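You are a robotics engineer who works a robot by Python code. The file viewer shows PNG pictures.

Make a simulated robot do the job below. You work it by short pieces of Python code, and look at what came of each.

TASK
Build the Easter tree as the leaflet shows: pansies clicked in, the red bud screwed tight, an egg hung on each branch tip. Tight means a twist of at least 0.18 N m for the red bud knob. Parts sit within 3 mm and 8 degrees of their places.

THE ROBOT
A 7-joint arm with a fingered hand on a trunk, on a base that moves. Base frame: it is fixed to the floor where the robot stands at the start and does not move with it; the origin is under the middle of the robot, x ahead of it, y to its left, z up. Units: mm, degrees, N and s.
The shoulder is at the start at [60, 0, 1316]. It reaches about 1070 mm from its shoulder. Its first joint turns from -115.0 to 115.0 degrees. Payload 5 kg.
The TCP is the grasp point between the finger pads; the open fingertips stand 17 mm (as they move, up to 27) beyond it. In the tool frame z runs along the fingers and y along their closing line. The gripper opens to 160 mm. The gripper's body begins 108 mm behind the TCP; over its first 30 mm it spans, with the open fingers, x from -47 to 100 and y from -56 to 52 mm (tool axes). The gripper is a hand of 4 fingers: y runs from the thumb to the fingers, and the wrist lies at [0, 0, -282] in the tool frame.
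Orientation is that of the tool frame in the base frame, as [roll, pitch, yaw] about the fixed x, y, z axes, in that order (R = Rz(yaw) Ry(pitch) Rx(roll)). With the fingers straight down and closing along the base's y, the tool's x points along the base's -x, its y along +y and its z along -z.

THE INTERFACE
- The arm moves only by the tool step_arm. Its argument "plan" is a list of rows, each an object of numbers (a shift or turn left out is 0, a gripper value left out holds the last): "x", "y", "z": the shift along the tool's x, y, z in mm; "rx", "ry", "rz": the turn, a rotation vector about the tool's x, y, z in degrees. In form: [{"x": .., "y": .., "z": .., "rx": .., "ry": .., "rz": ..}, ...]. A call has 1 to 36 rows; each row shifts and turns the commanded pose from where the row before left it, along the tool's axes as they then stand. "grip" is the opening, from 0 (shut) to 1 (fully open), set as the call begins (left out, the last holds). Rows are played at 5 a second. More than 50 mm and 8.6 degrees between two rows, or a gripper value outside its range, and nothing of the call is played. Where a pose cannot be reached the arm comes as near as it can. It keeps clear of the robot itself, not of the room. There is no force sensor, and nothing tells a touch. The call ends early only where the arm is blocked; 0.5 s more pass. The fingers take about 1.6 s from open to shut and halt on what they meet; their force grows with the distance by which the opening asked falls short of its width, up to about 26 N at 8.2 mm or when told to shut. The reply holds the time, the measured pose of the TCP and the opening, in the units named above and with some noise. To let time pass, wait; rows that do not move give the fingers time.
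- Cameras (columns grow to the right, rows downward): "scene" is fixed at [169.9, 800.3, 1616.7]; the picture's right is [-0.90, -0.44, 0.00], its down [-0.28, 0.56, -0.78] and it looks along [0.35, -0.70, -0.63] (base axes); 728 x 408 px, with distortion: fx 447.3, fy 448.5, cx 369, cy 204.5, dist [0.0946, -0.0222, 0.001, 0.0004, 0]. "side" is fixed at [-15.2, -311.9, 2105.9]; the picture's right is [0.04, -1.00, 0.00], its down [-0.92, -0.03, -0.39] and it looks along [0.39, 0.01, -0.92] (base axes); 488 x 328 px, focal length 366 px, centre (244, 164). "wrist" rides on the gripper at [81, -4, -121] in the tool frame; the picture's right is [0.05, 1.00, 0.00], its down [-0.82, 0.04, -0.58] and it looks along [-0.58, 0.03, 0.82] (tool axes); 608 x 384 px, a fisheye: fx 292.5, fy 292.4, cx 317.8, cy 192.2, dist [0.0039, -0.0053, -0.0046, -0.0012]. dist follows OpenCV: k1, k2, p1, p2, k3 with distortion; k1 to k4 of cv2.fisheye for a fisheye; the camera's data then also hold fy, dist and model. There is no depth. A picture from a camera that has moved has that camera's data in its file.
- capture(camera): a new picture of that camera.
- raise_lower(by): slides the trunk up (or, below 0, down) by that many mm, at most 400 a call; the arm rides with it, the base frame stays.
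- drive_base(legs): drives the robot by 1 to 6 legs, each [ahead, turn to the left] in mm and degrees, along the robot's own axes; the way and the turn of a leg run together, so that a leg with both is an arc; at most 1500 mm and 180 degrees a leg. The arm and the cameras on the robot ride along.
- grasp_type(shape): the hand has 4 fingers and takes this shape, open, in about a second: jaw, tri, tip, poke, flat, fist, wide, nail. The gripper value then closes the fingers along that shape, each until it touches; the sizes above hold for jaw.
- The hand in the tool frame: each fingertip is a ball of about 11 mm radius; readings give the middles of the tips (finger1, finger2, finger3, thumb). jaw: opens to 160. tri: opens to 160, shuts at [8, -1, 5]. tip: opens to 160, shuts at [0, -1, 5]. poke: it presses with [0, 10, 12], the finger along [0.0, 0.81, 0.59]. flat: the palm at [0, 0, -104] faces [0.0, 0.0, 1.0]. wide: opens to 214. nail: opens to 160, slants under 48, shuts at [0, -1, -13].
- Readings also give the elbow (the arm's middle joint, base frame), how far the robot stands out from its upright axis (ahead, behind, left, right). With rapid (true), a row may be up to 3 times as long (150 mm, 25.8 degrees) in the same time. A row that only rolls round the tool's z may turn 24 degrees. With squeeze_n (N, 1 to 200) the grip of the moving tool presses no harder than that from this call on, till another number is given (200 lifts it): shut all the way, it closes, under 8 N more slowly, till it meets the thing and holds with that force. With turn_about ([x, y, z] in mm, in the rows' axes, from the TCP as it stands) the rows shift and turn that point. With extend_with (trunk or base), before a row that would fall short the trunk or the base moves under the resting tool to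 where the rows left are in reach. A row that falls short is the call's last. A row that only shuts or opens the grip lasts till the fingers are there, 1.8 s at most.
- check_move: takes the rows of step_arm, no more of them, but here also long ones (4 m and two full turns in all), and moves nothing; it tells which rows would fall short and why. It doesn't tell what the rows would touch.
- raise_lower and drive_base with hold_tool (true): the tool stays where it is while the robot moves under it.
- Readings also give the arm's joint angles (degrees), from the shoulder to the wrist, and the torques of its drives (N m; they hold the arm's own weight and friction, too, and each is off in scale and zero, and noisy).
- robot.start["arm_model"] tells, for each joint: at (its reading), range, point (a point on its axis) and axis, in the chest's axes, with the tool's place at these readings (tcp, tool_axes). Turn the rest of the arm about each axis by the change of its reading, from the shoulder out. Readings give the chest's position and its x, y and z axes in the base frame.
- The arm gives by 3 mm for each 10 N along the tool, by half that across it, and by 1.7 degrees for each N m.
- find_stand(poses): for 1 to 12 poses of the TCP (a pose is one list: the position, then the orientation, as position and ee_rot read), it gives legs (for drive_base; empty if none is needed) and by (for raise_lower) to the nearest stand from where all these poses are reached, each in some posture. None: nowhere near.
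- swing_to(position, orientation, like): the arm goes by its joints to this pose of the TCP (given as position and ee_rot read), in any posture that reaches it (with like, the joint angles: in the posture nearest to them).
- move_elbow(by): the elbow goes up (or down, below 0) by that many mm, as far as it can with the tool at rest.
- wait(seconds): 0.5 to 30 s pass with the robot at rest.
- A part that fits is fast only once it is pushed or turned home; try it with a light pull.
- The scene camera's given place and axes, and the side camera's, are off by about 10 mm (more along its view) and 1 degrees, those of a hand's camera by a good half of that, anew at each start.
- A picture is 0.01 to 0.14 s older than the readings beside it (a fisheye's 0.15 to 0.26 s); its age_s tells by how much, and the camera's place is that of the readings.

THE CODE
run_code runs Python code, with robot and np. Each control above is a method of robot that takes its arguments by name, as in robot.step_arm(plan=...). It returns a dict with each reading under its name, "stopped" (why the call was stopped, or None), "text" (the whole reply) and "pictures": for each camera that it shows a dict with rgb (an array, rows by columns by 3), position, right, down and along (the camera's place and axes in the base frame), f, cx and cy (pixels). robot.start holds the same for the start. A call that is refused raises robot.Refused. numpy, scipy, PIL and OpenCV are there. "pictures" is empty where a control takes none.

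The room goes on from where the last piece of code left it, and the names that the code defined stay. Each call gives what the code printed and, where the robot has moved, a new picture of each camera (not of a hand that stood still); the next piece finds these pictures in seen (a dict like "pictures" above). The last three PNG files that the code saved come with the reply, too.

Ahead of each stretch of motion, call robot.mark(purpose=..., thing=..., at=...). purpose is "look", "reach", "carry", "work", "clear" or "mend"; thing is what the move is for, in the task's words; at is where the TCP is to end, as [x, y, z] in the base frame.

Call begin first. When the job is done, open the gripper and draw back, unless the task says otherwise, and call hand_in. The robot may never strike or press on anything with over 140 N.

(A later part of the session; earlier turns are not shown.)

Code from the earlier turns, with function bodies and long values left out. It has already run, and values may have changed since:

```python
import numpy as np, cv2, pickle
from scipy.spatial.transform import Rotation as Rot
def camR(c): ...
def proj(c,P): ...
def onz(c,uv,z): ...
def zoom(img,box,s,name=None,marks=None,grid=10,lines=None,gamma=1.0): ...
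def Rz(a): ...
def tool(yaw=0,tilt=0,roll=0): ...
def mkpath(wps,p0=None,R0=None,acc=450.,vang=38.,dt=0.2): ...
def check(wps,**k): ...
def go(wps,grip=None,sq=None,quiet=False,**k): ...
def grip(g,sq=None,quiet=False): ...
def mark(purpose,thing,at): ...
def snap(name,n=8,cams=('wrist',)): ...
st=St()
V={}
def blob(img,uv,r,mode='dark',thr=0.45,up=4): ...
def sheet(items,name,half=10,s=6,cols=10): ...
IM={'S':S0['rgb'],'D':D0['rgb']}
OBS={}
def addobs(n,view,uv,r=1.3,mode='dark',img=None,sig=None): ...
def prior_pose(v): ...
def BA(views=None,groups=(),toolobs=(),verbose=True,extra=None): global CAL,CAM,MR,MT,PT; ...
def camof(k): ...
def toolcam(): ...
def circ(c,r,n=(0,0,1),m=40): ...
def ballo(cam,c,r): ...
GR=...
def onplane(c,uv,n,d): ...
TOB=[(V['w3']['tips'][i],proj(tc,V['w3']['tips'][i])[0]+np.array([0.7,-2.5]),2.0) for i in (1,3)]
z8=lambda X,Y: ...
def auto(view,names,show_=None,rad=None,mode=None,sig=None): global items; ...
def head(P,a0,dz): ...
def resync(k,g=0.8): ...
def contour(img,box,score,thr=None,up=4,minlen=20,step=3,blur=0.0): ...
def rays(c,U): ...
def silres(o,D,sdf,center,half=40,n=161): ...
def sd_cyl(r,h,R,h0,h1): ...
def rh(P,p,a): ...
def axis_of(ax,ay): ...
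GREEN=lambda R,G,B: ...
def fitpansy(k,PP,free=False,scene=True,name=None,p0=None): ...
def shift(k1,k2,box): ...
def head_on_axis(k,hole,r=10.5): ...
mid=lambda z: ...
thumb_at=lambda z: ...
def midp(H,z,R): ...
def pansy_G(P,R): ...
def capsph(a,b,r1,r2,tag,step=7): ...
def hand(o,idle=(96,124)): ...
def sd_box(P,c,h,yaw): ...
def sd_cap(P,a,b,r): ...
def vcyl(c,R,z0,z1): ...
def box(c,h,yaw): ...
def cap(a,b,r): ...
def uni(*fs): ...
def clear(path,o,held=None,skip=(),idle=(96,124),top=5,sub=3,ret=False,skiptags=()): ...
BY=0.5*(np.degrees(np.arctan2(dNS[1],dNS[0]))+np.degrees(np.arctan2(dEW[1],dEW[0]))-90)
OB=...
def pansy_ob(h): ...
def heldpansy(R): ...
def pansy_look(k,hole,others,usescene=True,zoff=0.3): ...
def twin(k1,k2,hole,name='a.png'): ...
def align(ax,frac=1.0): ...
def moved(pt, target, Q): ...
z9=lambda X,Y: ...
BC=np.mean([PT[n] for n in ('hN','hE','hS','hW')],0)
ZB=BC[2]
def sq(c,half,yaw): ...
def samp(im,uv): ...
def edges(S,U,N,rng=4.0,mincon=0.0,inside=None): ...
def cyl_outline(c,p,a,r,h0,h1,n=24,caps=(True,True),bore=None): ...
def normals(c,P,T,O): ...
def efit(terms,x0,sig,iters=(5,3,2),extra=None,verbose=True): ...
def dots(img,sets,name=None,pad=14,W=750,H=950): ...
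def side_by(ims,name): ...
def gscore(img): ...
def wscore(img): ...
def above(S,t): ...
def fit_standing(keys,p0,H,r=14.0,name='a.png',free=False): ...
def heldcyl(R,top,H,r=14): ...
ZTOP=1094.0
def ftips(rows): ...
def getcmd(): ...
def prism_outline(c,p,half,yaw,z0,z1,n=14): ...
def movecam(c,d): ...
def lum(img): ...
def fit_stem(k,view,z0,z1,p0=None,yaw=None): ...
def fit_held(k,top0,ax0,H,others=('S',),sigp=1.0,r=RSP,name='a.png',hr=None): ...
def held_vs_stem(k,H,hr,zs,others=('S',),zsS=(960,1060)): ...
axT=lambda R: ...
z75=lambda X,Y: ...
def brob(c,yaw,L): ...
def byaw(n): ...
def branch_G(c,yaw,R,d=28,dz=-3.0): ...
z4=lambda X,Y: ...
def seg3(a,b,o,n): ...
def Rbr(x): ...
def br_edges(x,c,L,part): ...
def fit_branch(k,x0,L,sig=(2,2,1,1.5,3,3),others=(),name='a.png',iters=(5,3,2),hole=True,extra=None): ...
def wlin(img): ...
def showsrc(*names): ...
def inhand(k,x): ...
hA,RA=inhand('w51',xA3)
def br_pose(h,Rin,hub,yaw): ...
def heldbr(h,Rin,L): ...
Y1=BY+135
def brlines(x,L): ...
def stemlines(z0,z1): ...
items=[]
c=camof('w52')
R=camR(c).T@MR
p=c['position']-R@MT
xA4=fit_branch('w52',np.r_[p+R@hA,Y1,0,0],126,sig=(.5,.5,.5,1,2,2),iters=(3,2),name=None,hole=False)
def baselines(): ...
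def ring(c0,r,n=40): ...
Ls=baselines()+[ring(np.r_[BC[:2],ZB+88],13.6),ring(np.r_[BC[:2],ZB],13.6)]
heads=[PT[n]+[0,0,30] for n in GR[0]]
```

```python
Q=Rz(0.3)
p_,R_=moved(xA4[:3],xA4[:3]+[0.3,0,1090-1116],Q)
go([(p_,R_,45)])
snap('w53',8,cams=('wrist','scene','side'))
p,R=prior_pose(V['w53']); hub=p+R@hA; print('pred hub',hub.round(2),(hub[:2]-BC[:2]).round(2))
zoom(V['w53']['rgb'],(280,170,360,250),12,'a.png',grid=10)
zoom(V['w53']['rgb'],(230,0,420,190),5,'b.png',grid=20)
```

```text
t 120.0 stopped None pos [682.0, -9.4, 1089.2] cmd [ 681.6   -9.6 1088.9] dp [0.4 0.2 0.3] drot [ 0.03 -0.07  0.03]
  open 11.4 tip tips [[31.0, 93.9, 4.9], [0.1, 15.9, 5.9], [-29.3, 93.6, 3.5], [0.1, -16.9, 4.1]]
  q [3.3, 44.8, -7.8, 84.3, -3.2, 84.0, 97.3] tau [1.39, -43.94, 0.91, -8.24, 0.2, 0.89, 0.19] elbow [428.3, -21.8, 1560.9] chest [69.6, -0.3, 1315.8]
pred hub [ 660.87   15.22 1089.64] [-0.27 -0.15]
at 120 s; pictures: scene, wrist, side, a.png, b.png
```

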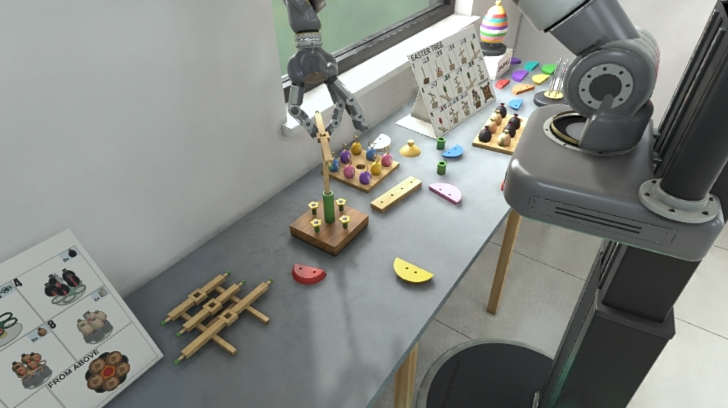

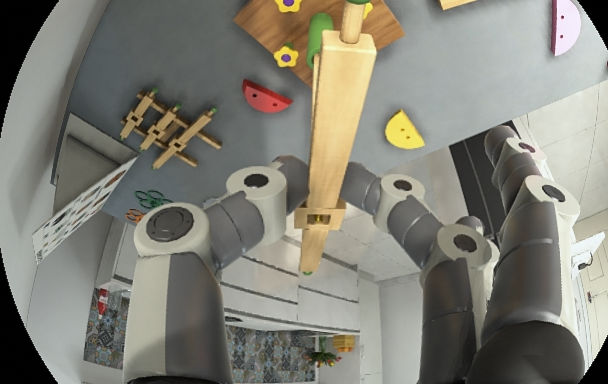

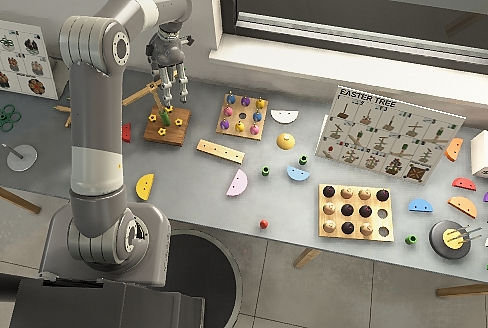

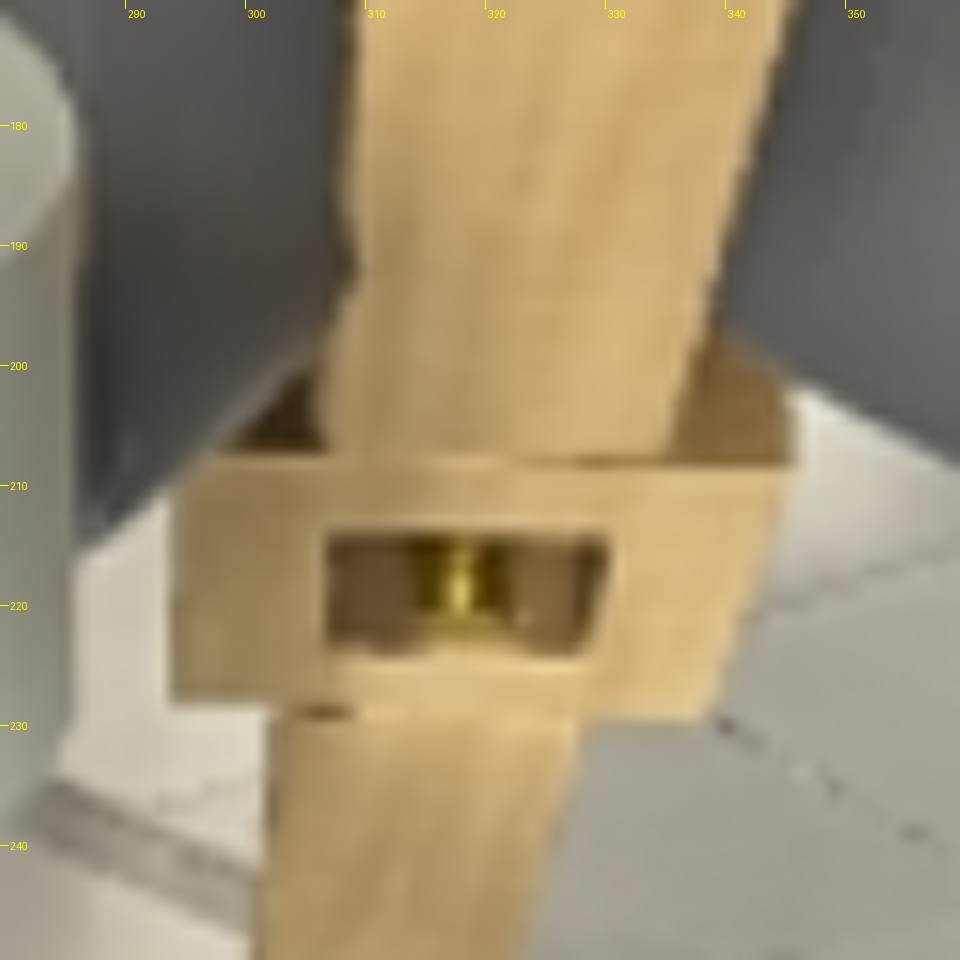

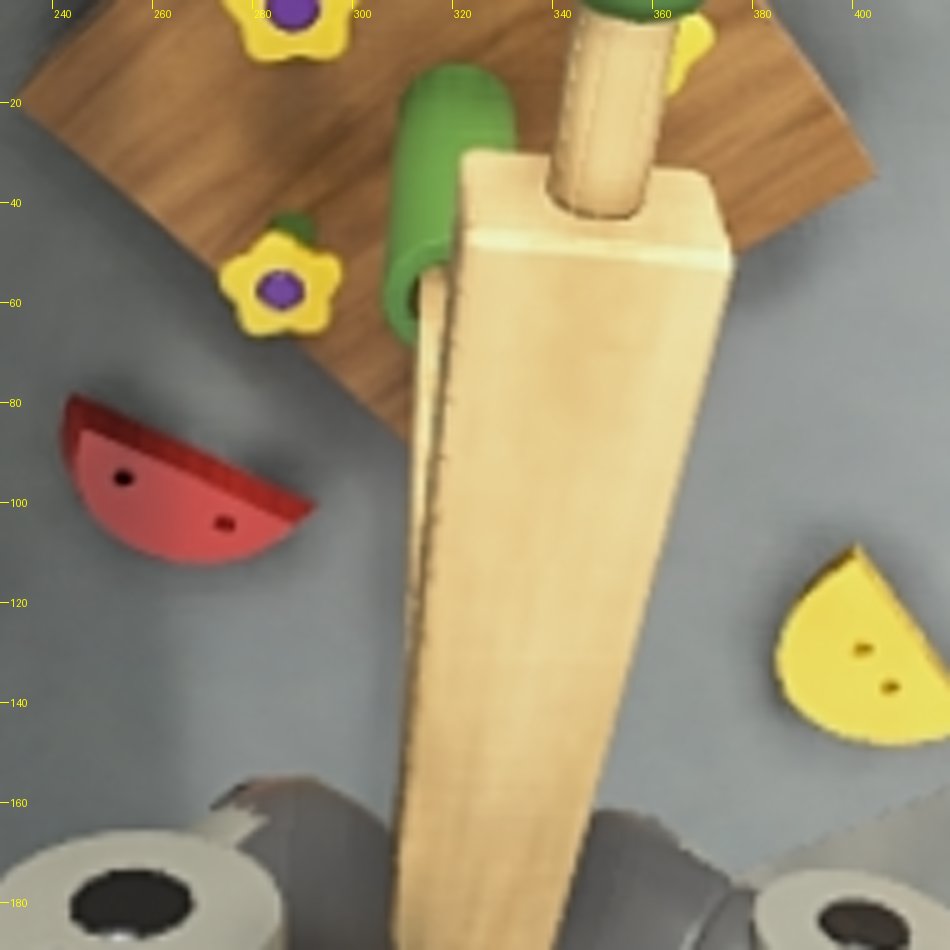

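```python
go([(st.cp+[0,0,-30],st.cR,28)])
snap('w54',6,cams=('wrist','scene'))
print(shift('w53','w54',(325,25,375,60)),shift('w53','w54',(298,255,322,278)))
zoom(V['w54']['rgb'],(230,0,420,300),3.3,'a.png',grid=20)
```

```text
t 121.6 stopped None pos [680.3, -9.4, 1058.9] cmd [ 681.6   -9.6 1058.9] dp [-1.3  0.2  0. ] drot [ 0.11 -0.01  0.02]
  open 11.4 tip tips [[31.0, 93.9, 4.9], [0.1, 15.9, 5.9], [-29.3, 93.6, 3.5], [0.1, -16.9, 4.1]]
  q [3.4, 47.4, -7.7, 84.6, -1.2, 80.6, 97.5] tau [2.52, -44.2, -0.48, -8.36, -0.11, -0.04, 0.17] elbow [441.2, -24.3, 1552.6] chest [69.2, 0.1, 1315.8]
[ 0.41 -2.4 ] [ 1.   13.51]
at 122 s; pictures: scene, wrist, side, a.png
```

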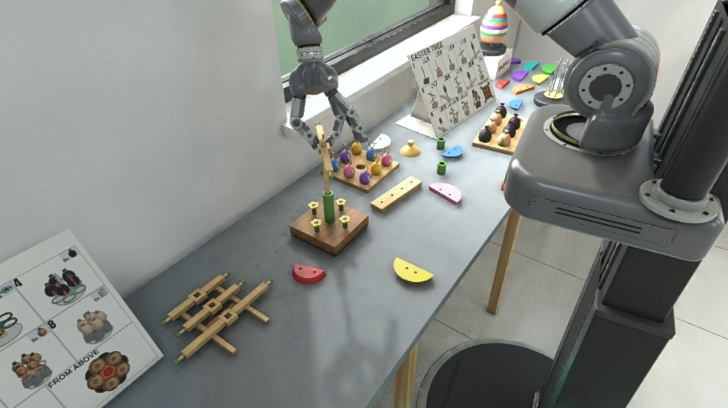

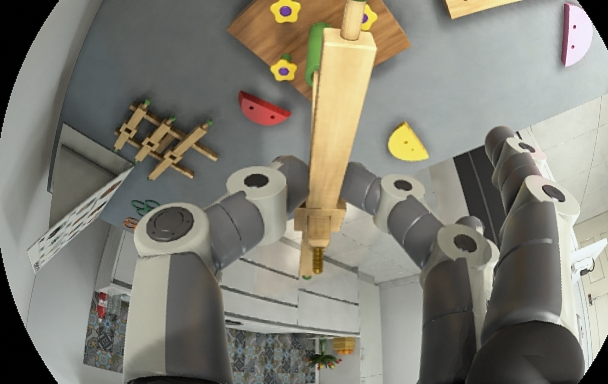

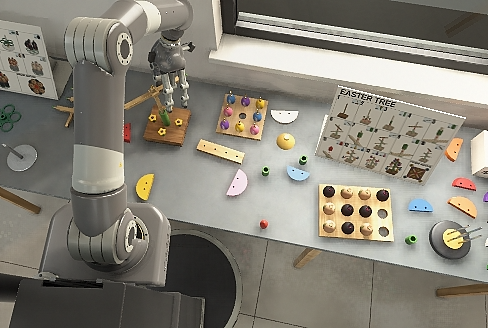

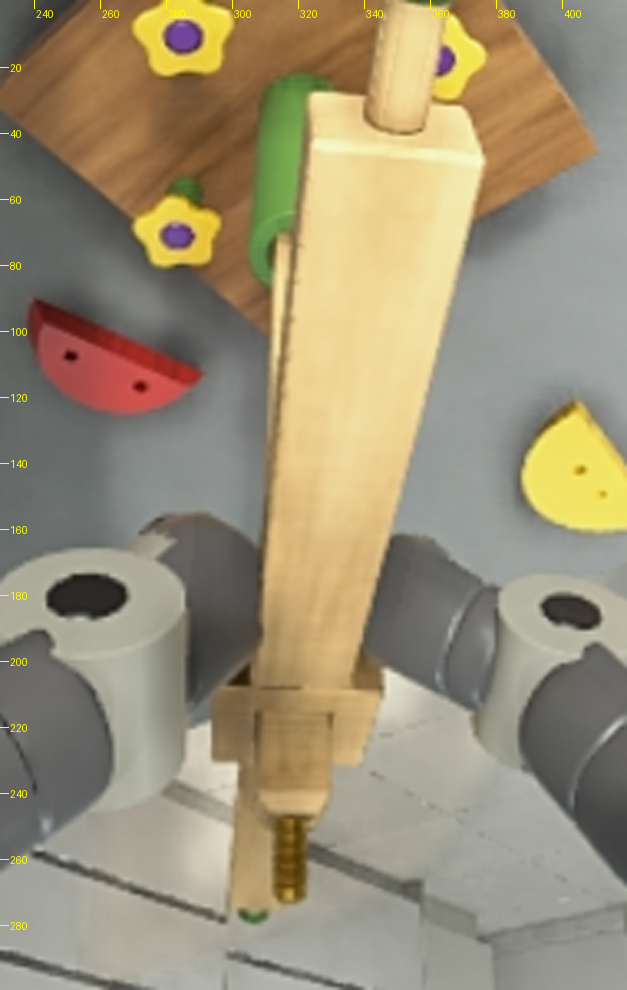

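```python
def refit(k,h,Rin,L,hole=False,name='a.png',sig=(1,1,1,1,3,2)):
    c=camof(k); R=camR(c).T@MR; p=c['position']-R@MT; Rw=R@Rin
    e=Rot.from_matrix(Rw).as_euler('ZYX',degrees=True)
    x=fit_branch(k,np.r_[p+R@h,e[0],-e[1],e[2]],L,sig=sig,iters=(5,3,2),name=name,hole=hole)
    return (x,)+inhand(k,x)
x53,h53,R53=refit('w53',hA,RA,126,name=None)
x54,h54,R54=refit('w54',h53,R53,126); print(h53,h54)
for k in('w52_scene','w53_scene','w54_scene'):
    xs,_=fit_stem(k,'S',935,1000); print(k,xs)
print(shift('w53_scene','w54_scene',(290,195,370,255)))
zoom(V['w54']['rgb'],(280,195,360,285),11,'b.png',grid=10,lines=[proj(camof('w54'),l) for l in stemlines(1059,1079)+[ring(np.r_[BC[:2],1094],3)]])
```

```text
fit [ 660.82   15.32 1088.73  126.86    0.01    1.87] sd [0.41 0.46 0.23 0.03 0.11 0.36] [(89, 0.12)]
fit [ 660.55   15.46 1060.46  126.6     1.81    1.71] sd [0.41 0.45 0.22 0.04 0.12 0.37] [(78, 0.14)]
[-29.73846669   0.13936158  12.33262847] [-29.94681227   0.15890542  11.39484428]
fit [661.24  15.43   5.94] sd [0.82 1.27 0.16] [(24, 0.22)]
w52_scene [661.24347784  15.42811455   5.94401696]
fit [661.27  15.44   5.89] sd [0.82 1.27 0.16] [(23, 0.23)]
w53_scene [661.27204325  15.43672642   5.89372267]
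fit [661.06  15.34   6.06] sd [0.82 1.27 0.15] [(26, 0.21)]
w54_scene [661.06275466  15.33534629   6.05558027]
[-0.   -0.01]
at 122 s; pictures: a.png, b.png
```

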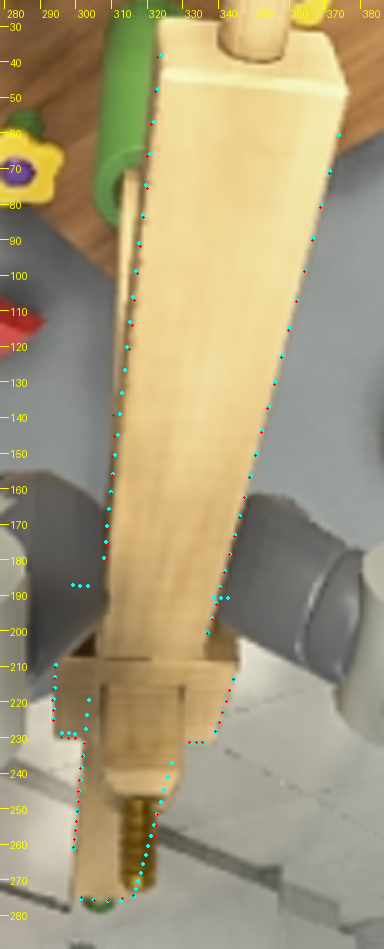

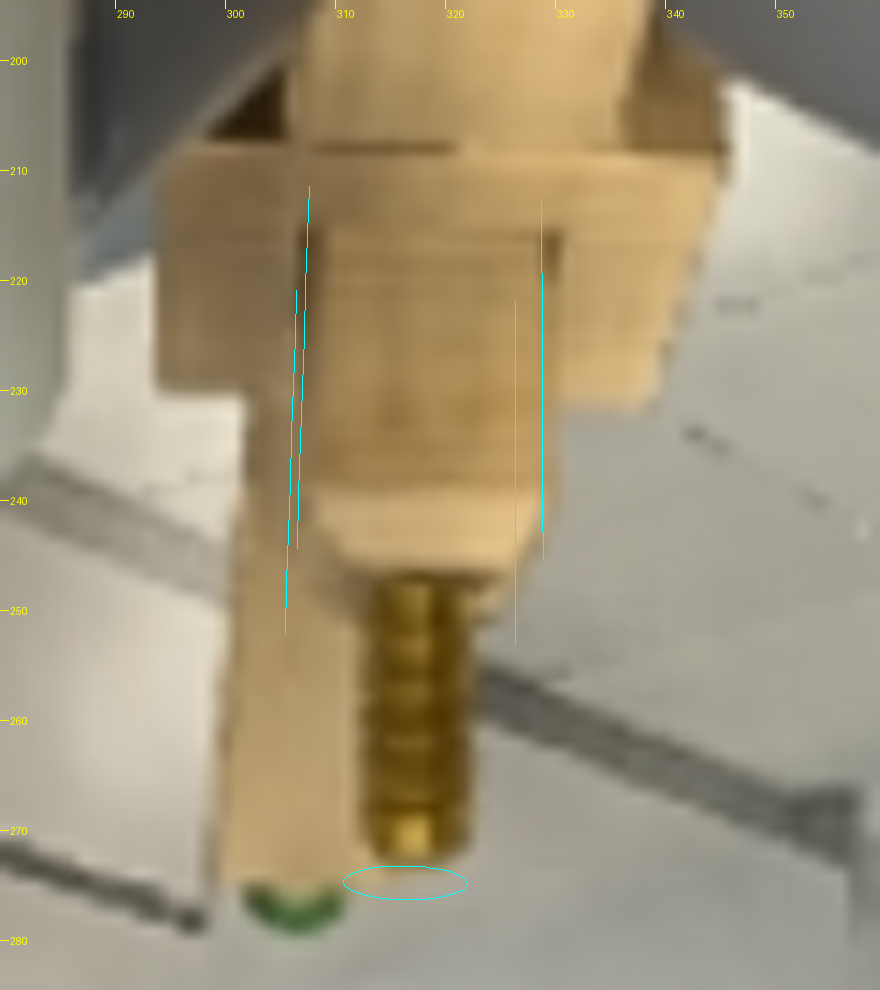

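```python
u=Rz(Y1)[:,0]
Q=Rz(Y1)@Rbr([0,0,0,x54[3],x54[4]+0.2,0.0]).T
p1,R1_=moved(x54[:3],x54[:3]-0.5*u+[0,0,-12],Q)
p2=p1+[0,0,(ZB+100+3)-(x54[2]-12)]
go([(p1,R1_,30,5),(p2,R1_,70)])
snap('w55',6,cams=('wrist','scene','side'))
x55,h55,R55=refit('w55',h54,R54,126); print(h55, ZB+100)
print(shift('w53_scene','w55_scene',(290,215,370,255)))
zoom(V['w55_scene']['rgb'],(285,140,385,260),8,'b.png')
```

```text
t 124.3 stopped None pos [681.2, -10.4, 937.7] cmd [682.   -9.9 937.9] dp [-0.8 -0.5 -0.2] drot [-0.28 -0.15  0.05]
  open 0.2 tip tips [[29.8, 120.2, -11.6], [-0.1, 8.2, 5.9], [-29.6, 125.4, -15.4], [0.7, -10.6, 4.2]]
  q [2.8, 58.6, -7.5, 83.5, 5.5, 66.8, 99.2] tau [1.47, -44.15, 0.78, -6.4, 0.13, 0.76, 0.14] elbow [480.6, -20.6, 1484.3] chest [69.5, -0.1, 1315.8]
fit [658.75  12.88 937.44 126.48   1.48   5.5 ] sd [0.66 0.82 0.79 0.26 2.52 1.3 ] [(21, 0.54)]
[-29.80812704   2.35949695  12.17558448] 935.3687701467843
[-0.01 -0.01]
at 124 s; pictures: scene, wrist, side, a.png, b.png
```

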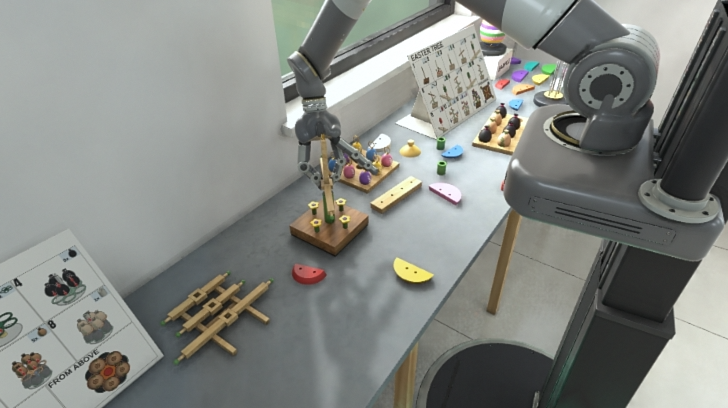

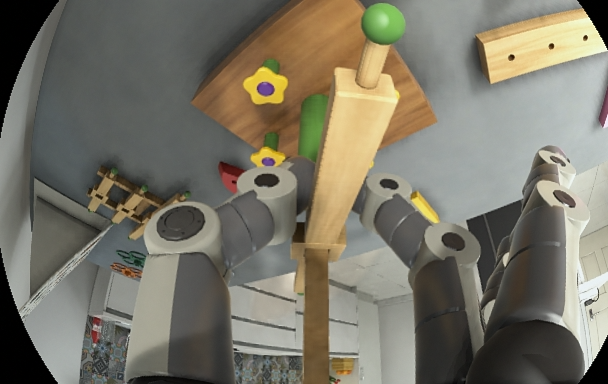

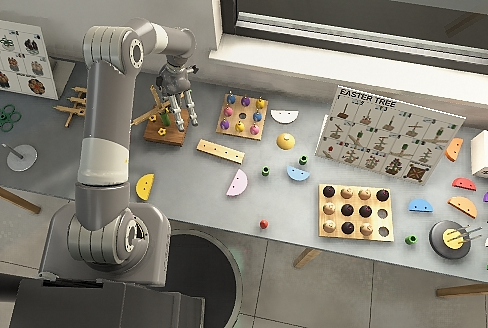

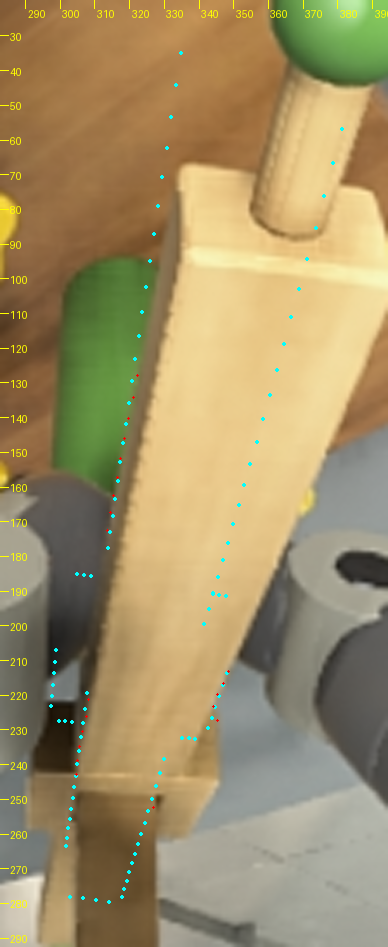

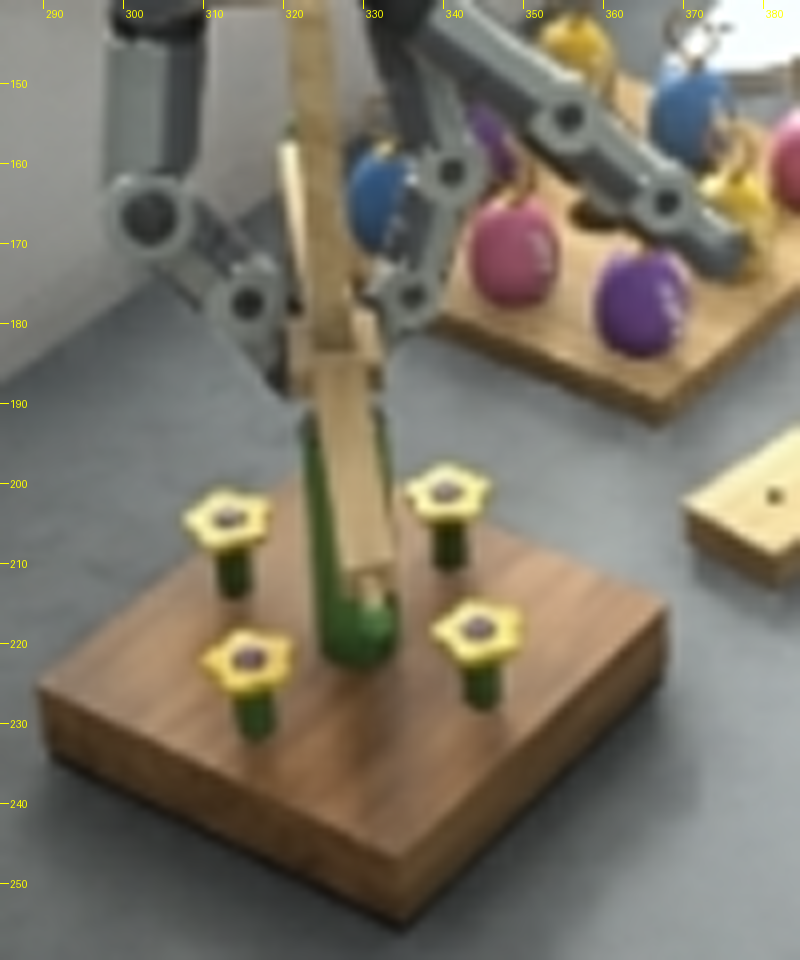

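```python
c=camof('w55')
best=None
for dz in (12,15,18,21):
  for pit in (-4,0,4):
    import io,contextlib
    with contextlib.redirect_stdout(io.StringIO()) as f:
        x=fit_branch('w55',np.r_[BC[:2],938+dz,Y1,pit,0],126,sig=(1,1,4,3,4,4),iters=(8,5,3,2),name=None,hole=False)
    print(dz,pit,f.getvalue().strip())
```

```text
12 -4 fit [660.16  14.7  955.17 125.38  -3.23   8.02] sd [0.67 0.85 0.56 0.14 0.53 1.59] [(48, 0.1)]
12 0 fit [659.58  16.04 957.71 125.36  -2.4   -0.6 ] sd [0.47 0.49 0.41 0.05 0.2  1.45] [(47, 0.17)]
12 4 fit [659.55  16.   957.66 125.35  -2.38  -0.8 ] sd [0.46 0.49 0.41 0.05 0.2  1.45] [(47, 0.17)]
15 -4 fit [659.18  16.8  957.66 125.36  -2.54  -0.11] sd [0.37 0.41 0.2  0.04 0.12 0.42] [(53, 0.15)]
15 0 fit [660.76  15.73 957.19 124.71  -1.96   8.76] sd [0.35 0.39 0.19 0.05 0.11 0.41] [(62, 0.25)]
15 4 fit [660.76  15.73 957.19 124.71  -1.96   8.75] sd [0.35 0.39 0.19 0.05 0.11 0.41] [(62, 0.25)]
18 -4 fit [659.19  16.78 957.68 125.36  -2.55  -0.13] sd [0.37 0.41 0.2  0.04 0.12 0.42] [(54, 0.14)]
18 0 fit [660.77  15.72 957.2  124.71  -1.96   8.77] sd [0.35 0.39 0.19 0.05 0.11 0.41] [(62, 0.25)]
18 4 fit [658.92  14.91 958.3  125.07  -2.66  -0.4 ] sd [0.47 0.54 0.26 0.05 0.12 0.49] [(43, 0.23)]
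21 -4 fit [659.2   16.76 957.68 125.36  -2.55  -0.13] sd [0.37 0.41 0.19 0.04 0.12 0.42] [(54, 0.15)]
21 0 fit [660.78  15.71 957.21 124.71  -1.96   8.78] sd [0.35 0.39 0.19 0.05 0.11 0.41] [(62, 0.25)]
21 4 fit [660.79  15.69 957.21 124.71  -1.96   8.78] sd [0.35 0.39 0.19 0.05 0.11 0.41] [(62, 0.25)]
at 124 s; pictures: none, as the robot has not moved
```

```python
mark('mend','long branch 1',st.cp+[0,0,-25]-3*u)
go([(st.cp+[0,0,-25]-3*u,st.cR,25)])
snap('w56',6,cams=('wrist','scene','side'))
x56=fit_branch('w56',np.r_[BC[:2],ZB+100,Y1-1,0,0],126,sig=(1,1,3,3,3,2),iters=(8,5,3,2),name='a.png',hole=False)
zoom(V['w56_scene']['rgb'],(285,140,385,260),8,'b.png')
```

```text
t 126.1 stopped None pos [682.3, -12.6, 912.6] cmd [683.8 -12.3 912.9] dp [-1.5 -0.3 -0.3] drot [-0.28 -0.15  0.05]
  open 0.2 tip tips [[29.9, 106.2, -0.1], [0.1, 7.4, 6.0], [-30.3, 94.0, 5.1], [-0.2, -10.1, 2.9]]
  q [4.0, 61.4, -6.1, 81.8, 5.1, 65.1, 100.0] tau [1.53, -46.21, 1.11, -6.34, 0.21, 0.73, 0.11] elbow [484.3, -30.1, 1465.0] chest [69.6, 0.0, 1315.5]
fit [659.48  16.82 936.05 122.86   0.42  -0.29] sd [0.32 0.36 0.16 0.05 0.09 0.42] [(55, 0.15)]
at 126 s; pictures: scene, wrist, side, a.png, b.png
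```

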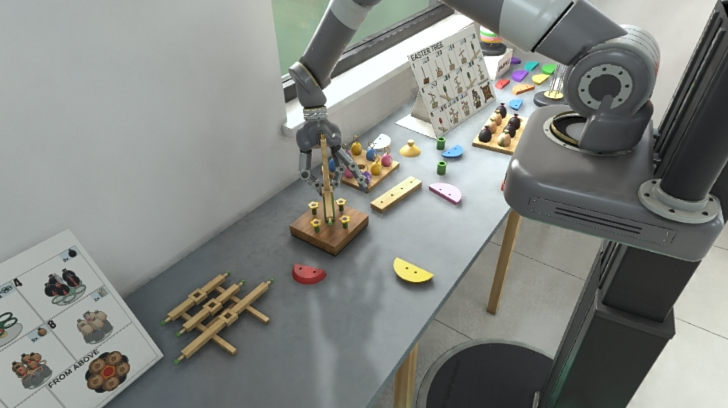

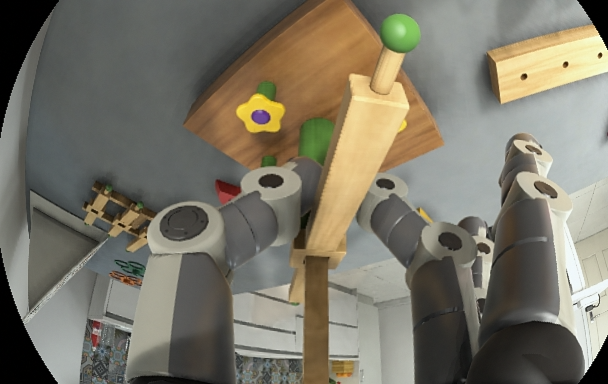

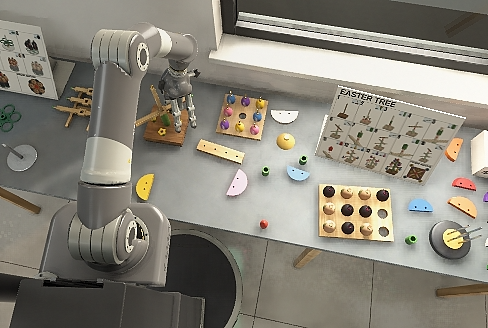

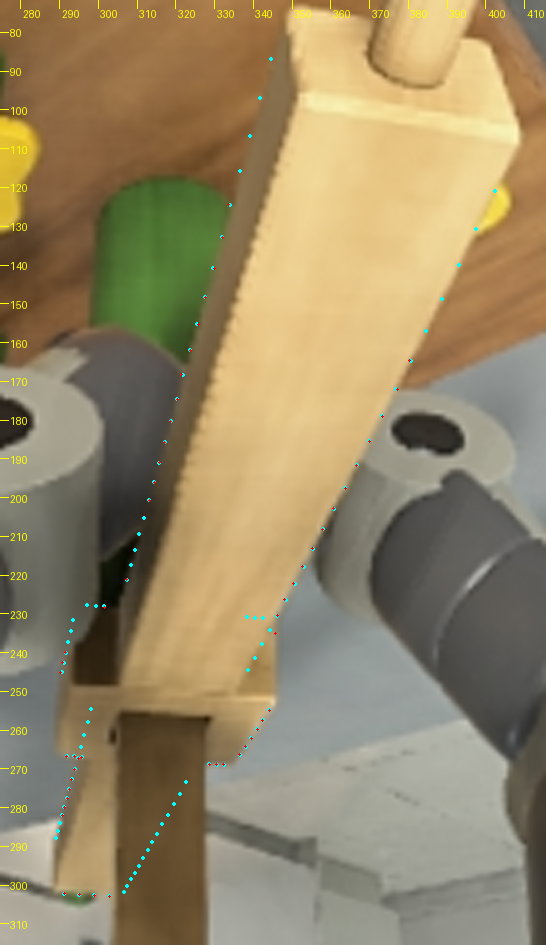

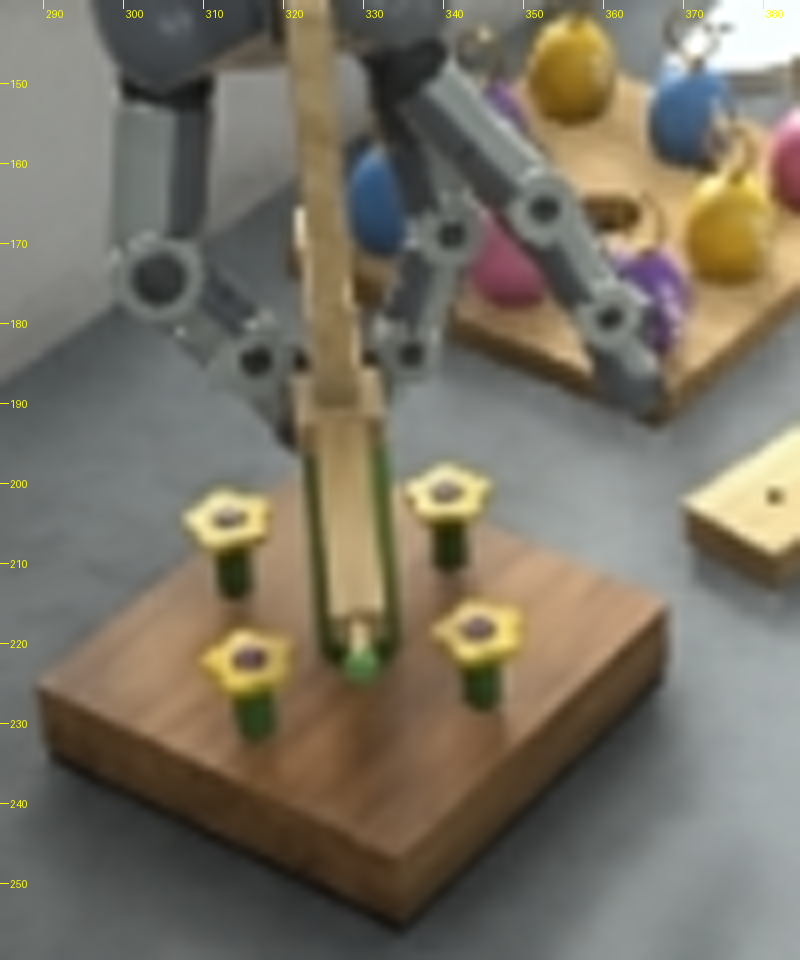

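```python
OB['br1']=brob(np.r_[BC[:2],ZB+100],123,126)
print(PT['sL'],PT['s1'],PT['s2'],PT['s3']); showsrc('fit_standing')
def sp_G(top,R,dz=8): return np.array(top,float)-[0,0,dz]-5*R[:,2]+1.0*R[:,1]*0
Rs=tool(-20,34); s1=np.array([477.9,-376.9,836.])
G=sp_G(s1,Rs); Hv=G+[0,0,42]-12*Rz(-20)[:,0]
wps=[(st.cp+[0,0,55]-8*u,st.cR,110,25),([640,-120,990],tool(100,24),200,60),([520,-320,940],tool(10,32),200,50),(Hv,Rs,150)]
path=mkpath(wps,vang=42); clear(path,41,top=7); clear(path[4:],41,top=7); check(wps+[(G,Rs,60)],vang=42)
clear(mkpath([(G,Rs,60)],p0=Hv,R0=Rs),41,idle=(124,)); clear([(G,Rs),(G+[0,0,.1],Rs)],27,idle=(96,),skip=('s1',))
```

```text
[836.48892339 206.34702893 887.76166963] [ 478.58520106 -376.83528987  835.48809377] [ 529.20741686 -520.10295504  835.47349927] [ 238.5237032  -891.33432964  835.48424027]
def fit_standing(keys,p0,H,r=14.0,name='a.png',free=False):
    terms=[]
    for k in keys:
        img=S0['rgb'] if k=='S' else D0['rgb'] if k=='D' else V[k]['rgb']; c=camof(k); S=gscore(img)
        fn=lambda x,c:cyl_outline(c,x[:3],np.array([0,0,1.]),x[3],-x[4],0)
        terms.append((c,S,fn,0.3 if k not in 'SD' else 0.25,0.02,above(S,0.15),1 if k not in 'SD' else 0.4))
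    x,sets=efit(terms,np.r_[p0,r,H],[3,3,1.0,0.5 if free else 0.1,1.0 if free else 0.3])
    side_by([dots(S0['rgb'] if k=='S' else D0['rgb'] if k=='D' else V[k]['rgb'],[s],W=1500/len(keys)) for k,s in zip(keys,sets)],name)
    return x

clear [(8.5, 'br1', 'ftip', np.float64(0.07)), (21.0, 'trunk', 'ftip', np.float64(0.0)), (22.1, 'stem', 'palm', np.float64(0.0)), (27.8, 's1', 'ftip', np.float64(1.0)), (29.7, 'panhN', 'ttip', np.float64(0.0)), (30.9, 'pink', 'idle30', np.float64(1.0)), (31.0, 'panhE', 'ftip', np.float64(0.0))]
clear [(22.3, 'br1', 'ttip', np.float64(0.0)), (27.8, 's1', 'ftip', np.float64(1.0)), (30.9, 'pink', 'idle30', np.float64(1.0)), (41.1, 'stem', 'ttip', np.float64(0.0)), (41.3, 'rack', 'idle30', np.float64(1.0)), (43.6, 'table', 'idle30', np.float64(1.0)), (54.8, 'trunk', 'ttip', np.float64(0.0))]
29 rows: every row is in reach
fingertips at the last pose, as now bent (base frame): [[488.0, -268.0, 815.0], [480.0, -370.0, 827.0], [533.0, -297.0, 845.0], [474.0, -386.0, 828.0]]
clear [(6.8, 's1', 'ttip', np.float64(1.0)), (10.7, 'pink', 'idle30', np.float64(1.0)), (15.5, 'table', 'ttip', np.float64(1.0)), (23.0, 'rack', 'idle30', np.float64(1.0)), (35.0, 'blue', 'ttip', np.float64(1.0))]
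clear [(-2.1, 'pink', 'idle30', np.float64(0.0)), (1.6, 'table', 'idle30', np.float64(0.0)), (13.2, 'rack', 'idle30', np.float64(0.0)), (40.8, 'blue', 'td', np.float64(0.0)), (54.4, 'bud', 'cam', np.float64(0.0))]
at 126 s; pictures: scene, wrist, side
```

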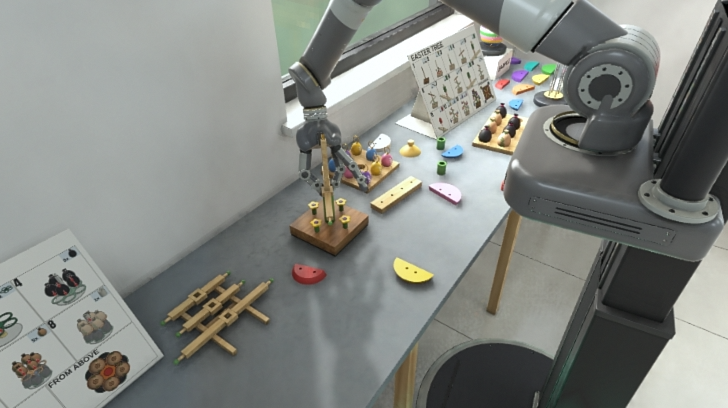

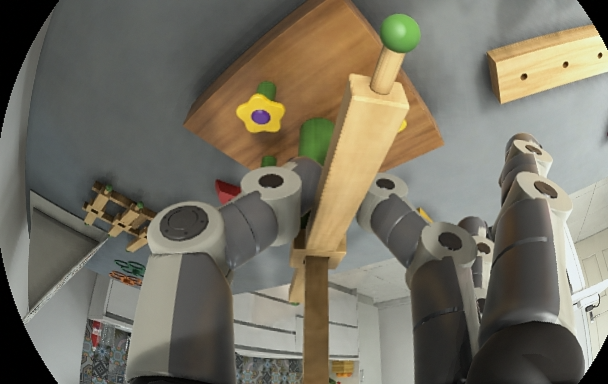

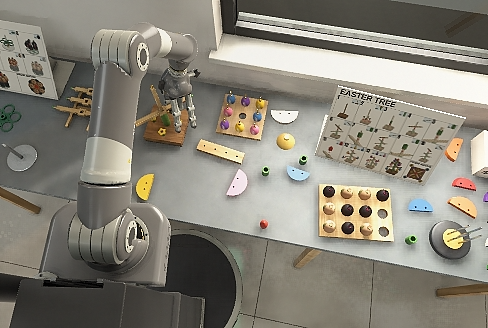

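```python
for nm,top in (('s1',PT['s1']),('s2',PT['s2'])):
  for hd in range(-90,61,15):
    R=tool(hd,34); G=sp_G(top,R); o=clear([(G,R),(G+[0,0,.1],R)],41,idle=(96,110,124),skip=(nm,'table'),ret=True)
    print(nm,hd,o[:2])
```

```text
s1 -90 [(8.1, 'tray', 'idle30', np.float64(0.0)), (17.6, 'dome', 'idle-30', np.float64(0.0))]
s1 -75 [(14.0, 'rack', 'idle30', np.float64(0.0)), (22.4, 'tray', 'idle30', np.float64(0.0))]
s1 -60 [(-4.2, 'rack', 'idle30', np.float64(0.0)), (32.3, 'egg_pinkF', 'idle-30', np.float64(0.0))]
s1 -45 [(-10.7, 'rack', 'idle30', np.float64(0.0)), (30.8, 'pink', 'idle30', np.float64(0.0))]
s1 -30 [(-4.9, 'rack', 'idle30', np.float64(0.0)), (11.1, 'pink', 'idle30', np.float64(0.0))]
s1 -15 [(-7.6, 'pink', 'idle30', np.float64(0.0)), (18.1, 'rack', 'idle-30', np.float64(0.0))]
s1 0 [(-11.6, 'pink', 'idle30', np.float64(0.0)), (19.0, 'rack', 'idle-30', np.float64(0.0))]
s1 15 [(-11.6, 'pink', 'idle30', np.float64(0.0)), (29.5, 'blue', 'td', np.float64(0.0))]
s1 30 [(-11.6, 'pink', 'idle30', np.float64(0.0)), (31.4, 'blue', 'tm', np.float64(0.0))]
s1 45 [(0.7, 'pink', 'idle30', np.float64(0.0)), (36.6, 'blue', 'tm', np.float64(0.0))]
s1 60 [(21.9, 'pink', 'idle-30', np.float64(0.0)), (44.8, 'blue', 'tm', np.float64(0.0))]
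s2 -90 [(-23.0, 'dome', 'idle30', np.float64(0.0)), (2.3, 'blue', 'ttip', np.float64(0.0))]
s2 -75 [(-33.4, 'dome', 'idle30', np.float64(1.0)), (2.3, 'blue', 'ttip', np.float64(0.0))]
s2 -60 [(-27.5, 'dome', 'idle30', np.float64(0.0)), (2.3, 'blue', 'ttip', np.float64(0.0))]
s2 -45 [(-10.1, 'dome', 'idle-30', np.float64(0.0)), (5.0, 'blue', 'ttip', np.float64(0.0))]
s2 -30 [(-10.1, 'dome', 'idle-30', np.float64(0.0)), (10.5, 'blue', 'ttip', np.float64(0.0))]
s2 -15 [(-3.6, 'dome', 'idle-30', np.float64(0.0)), (11.8, 'eggs2', 'tm', np.float64(0.0))]
s2 0 [(-0.4, 's1', 'idle30', np.float64(0.0)), (6.3, 'blue', 'ftip', np.float64(0.0))]
s2 15 [(2.8, 'blue', 'ftip', np.float64(0.0)), (11.6, 's1', 'idle30', np.float64(0.0))]
s2 30 [(-5.3, 'blue', 'idle30', np.float64(0.0)), (5.5, 'eggs2', 'cam', np.float64(0.0))]
s2 45 [(-11.6, 'blue', 'idle30', np.float64(0.0)), (3.4, 'leaflet', 'tm', np.float64(0.0))]
s2 60 [(-11.6, 'blue', 'idle30', np.float64(0.0)), (-7.0, 'leaflet', 'tm', np.float64(0.0))]
at 126 s; pictures: none, as the robot has not moved
```

```python
s1=PT['s1'].copy(); s1[2]=836
Rs=tool(65,34); G=sp_G(s1,Rs); Hv=G+[0,0,42]-12*Rz(65)[:,0]
wps=[(st.cp+[0,0,55]-8*u,st.cR,110,25),([630,-130,985],tool(108,26),220,70),(Hv+[10,25,25],tool(68,34),200,25),(Hv,Rs,120)]
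path=mkpath(wps,vang=42); clear(path[3:],41,top=7)
Tp=np.r_[BC[:2],ZTOP+36+10]; Pp=sp_G(Tp,Rs); Pq=sp_G(np.r_[BC[:2],ZB+136],Rs)
check(wps+[(G,Rs,60),(G+[0,0,60],Rs,100,30),(Pp+[-30,-70,10],Rs,220,40),(Pp,Rs,100),(Pq,Rs,100)],vang=42)
clear(mkpath([(G,Rs,60)],p0=Hv,R0=Rs),41); clear(mkpath([(Pq,Rs,60)],p0=Pp,R0=Rs),41)
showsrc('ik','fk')
```

```text
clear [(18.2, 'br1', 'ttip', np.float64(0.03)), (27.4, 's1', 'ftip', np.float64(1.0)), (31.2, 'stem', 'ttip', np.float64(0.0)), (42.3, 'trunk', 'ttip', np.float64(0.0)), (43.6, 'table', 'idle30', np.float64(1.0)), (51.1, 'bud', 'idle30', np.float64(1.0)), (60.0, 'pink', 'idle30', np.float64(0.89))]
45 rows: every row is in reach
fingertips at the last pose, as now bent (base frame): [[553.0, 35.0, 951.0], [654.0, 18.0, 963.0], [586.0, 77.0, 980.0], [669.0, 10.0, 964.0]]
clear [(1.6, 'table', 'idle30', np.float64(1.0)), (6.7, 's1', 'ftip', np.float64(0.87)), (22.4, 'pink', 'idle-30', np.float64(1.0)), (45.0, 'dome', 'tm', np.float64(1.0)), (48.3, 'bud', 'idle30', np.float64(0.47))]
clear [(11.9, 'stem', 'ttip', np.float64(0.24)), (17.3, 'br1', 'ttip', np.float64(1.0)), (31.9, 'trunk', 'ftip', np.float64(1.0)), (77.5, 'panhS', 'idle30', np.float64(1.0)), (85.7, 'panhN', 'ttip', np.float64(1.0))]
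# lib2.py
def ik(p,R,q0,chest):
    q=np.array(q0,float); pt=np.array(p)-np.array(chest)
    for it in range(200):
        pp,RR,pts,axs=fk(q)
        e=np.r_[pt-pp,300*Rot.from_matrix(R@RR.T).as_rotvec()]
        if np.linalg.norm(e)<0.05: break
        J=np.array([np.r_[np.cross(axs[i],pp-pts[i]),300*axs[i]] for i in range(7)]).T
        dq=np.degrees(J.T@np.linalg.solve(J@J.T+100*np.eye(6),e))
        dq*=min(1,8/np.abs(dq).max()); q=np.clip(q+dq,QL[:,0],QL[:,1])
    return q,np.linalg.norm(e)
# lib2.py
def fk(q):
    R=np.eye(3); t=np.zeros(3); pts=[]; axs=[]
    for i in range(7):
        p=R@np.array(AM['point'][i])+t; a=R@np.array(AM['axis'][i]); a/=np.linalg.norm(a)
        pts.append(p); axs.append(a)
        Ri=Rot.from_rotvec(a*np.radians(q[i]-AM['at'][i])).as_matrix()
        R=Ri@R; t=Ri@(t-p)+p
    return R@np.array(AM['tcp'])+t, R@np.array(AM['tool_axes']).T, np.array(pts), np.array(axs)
at 126 s; pictures: scene, wrist, side
```

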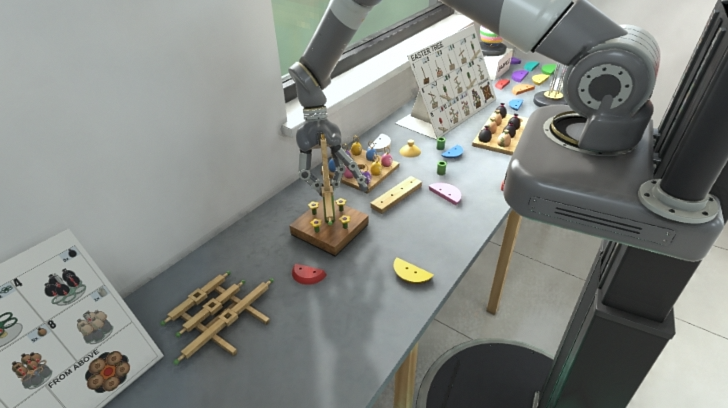

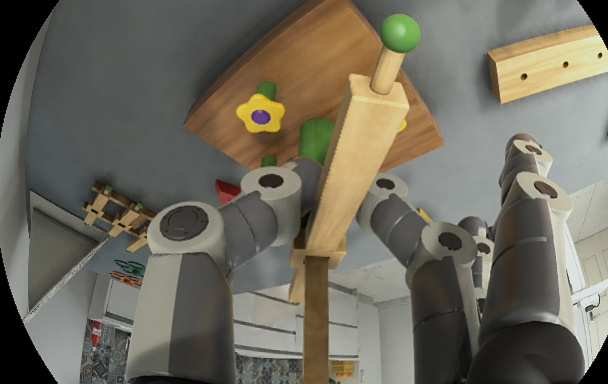

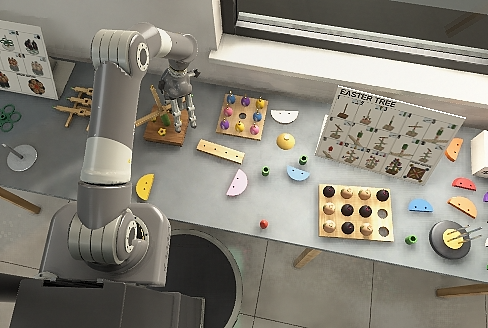

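```python
mark('clear','long branch 1',wps[0][0])
grip(0.26,quiet=True)
mark('reach','short spacer',G)
go(wps,vang=42)
snap('w57',8,cams=('wrist','scene','side'))
xs=fit_standing(['w57'],s1,36,r=13.6); print(xs[:3]-s1)
zoom(V['w57_scene']['rgb'],(285,125,385,260),7,'b.png',lines=[proj(CAM['S'],l) for l in brlines(np.r_[BC[:2],ZB+100,123,0,0],126)])
```

```text
t 130.5 stopped None pos [472.5, -391.0, 872.4] cmd [ 472.3 -390.2  874.1] dp [ 0.2 -0.8 -1.7] drot [ 0.2  -0.28  0.19]
  open 41.5 tip tips [[30.2, 125.3, -15.4], [-0.5, 30.6, 5.9], [-29.8, 124.1, -14.0], [0.3, -32.7, 4.3]]
  q [52.9, 68.5, -14.0, 82.9, 26.2, 73.8, 89.1] tau [1.43, -45.76, -0.36, -4.75, 0.26, 1.18, 0.16] elbow [348.7, -302.9, 1422.2] chest [69.6, -0.4, 1315.9]
fit [ 478.59 -376.84  836.     13.6    36.  ] sd [3.  3.  1.  0.1 0.3] [(0, None)]
[0. 0. 0.]
at 131 s; pictures: scene, wrist, side, a.png, b.png
```

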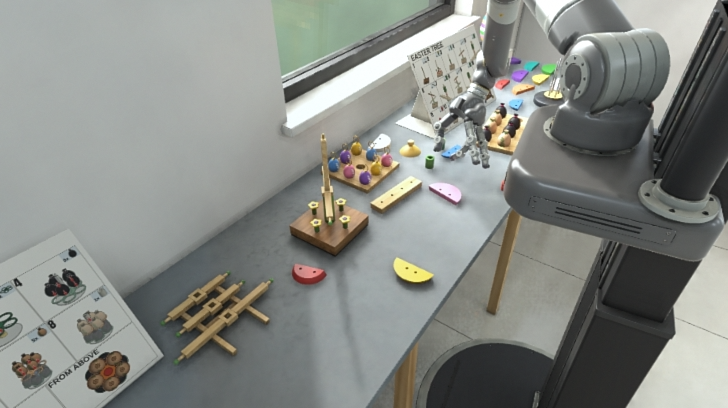

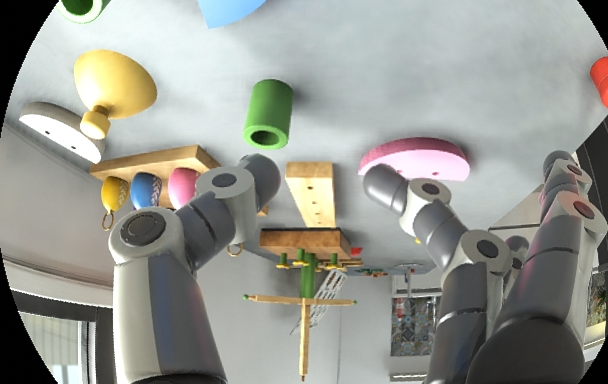

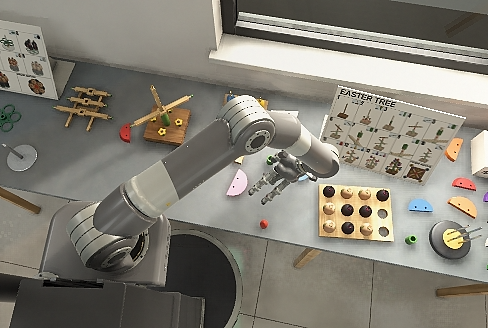

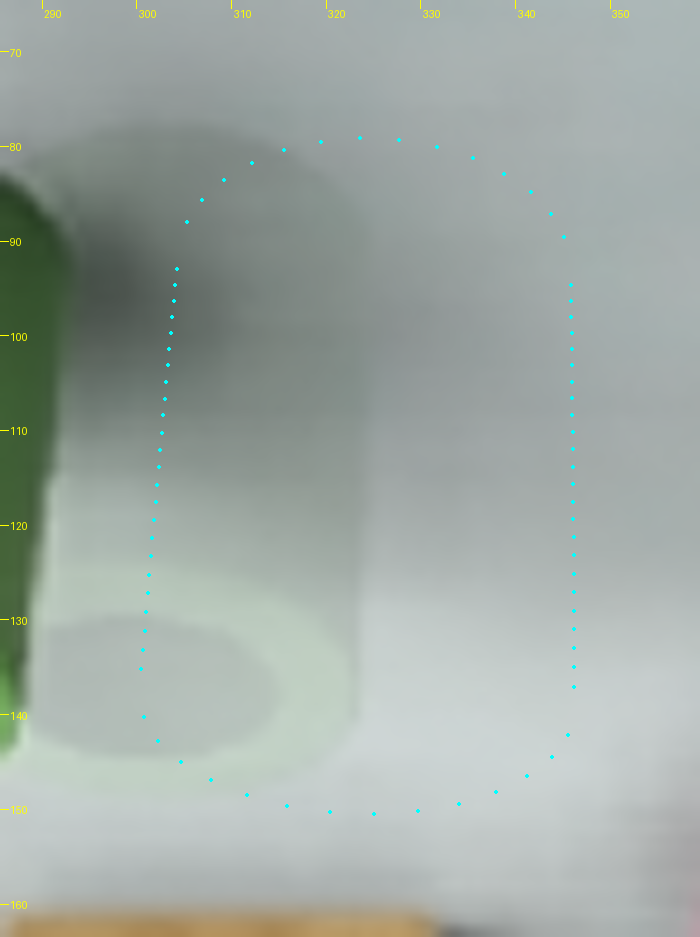

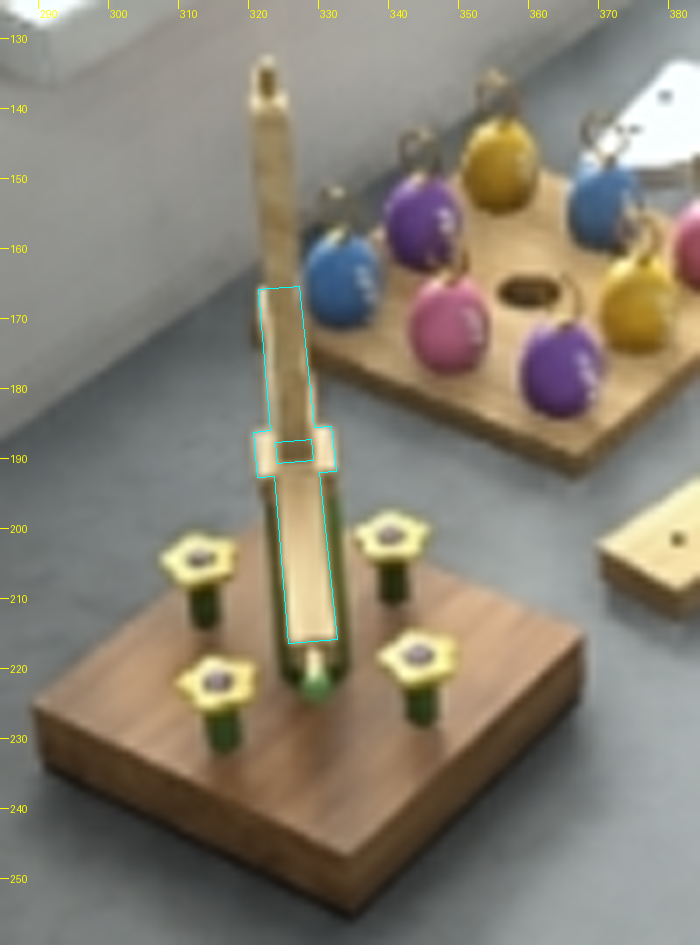

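```python
snap('w58',8,cams=('wrist','scene','side'))
c=camof('w58'); t0=onz(c,(265.5,137),836); print(t0)
xs=fit_standing(['w58'],t0,36,r=13.6); print(xs[:3]-s1)
side_by([zoom(V['w56_scene']['rgb'],(360,100,520,220),5),zoom(V['w58_scene']['rgb'],(360,100,520,220),5)],'b.png')
zoom(V['w58']['rgb'],(0,0,608,384),2.4,'c.png',grid=50,marks=proj(c,[PT[n] for n in ('pk1','pk2','wh1','wh2','s2','s1')]))
```

```text
[ 510.28592231 -390.52273011  836.        ]
fit [ 511.56 -389.12  835.68   13.58   35.91] sd [0.44 0.61 0.46 0.07 0.2 ] [(76, 0.13)]
[ 32.97226041 -12.28087076  -0.32263114]
at 131 s; pictures: a.png, b.png, c.png
```

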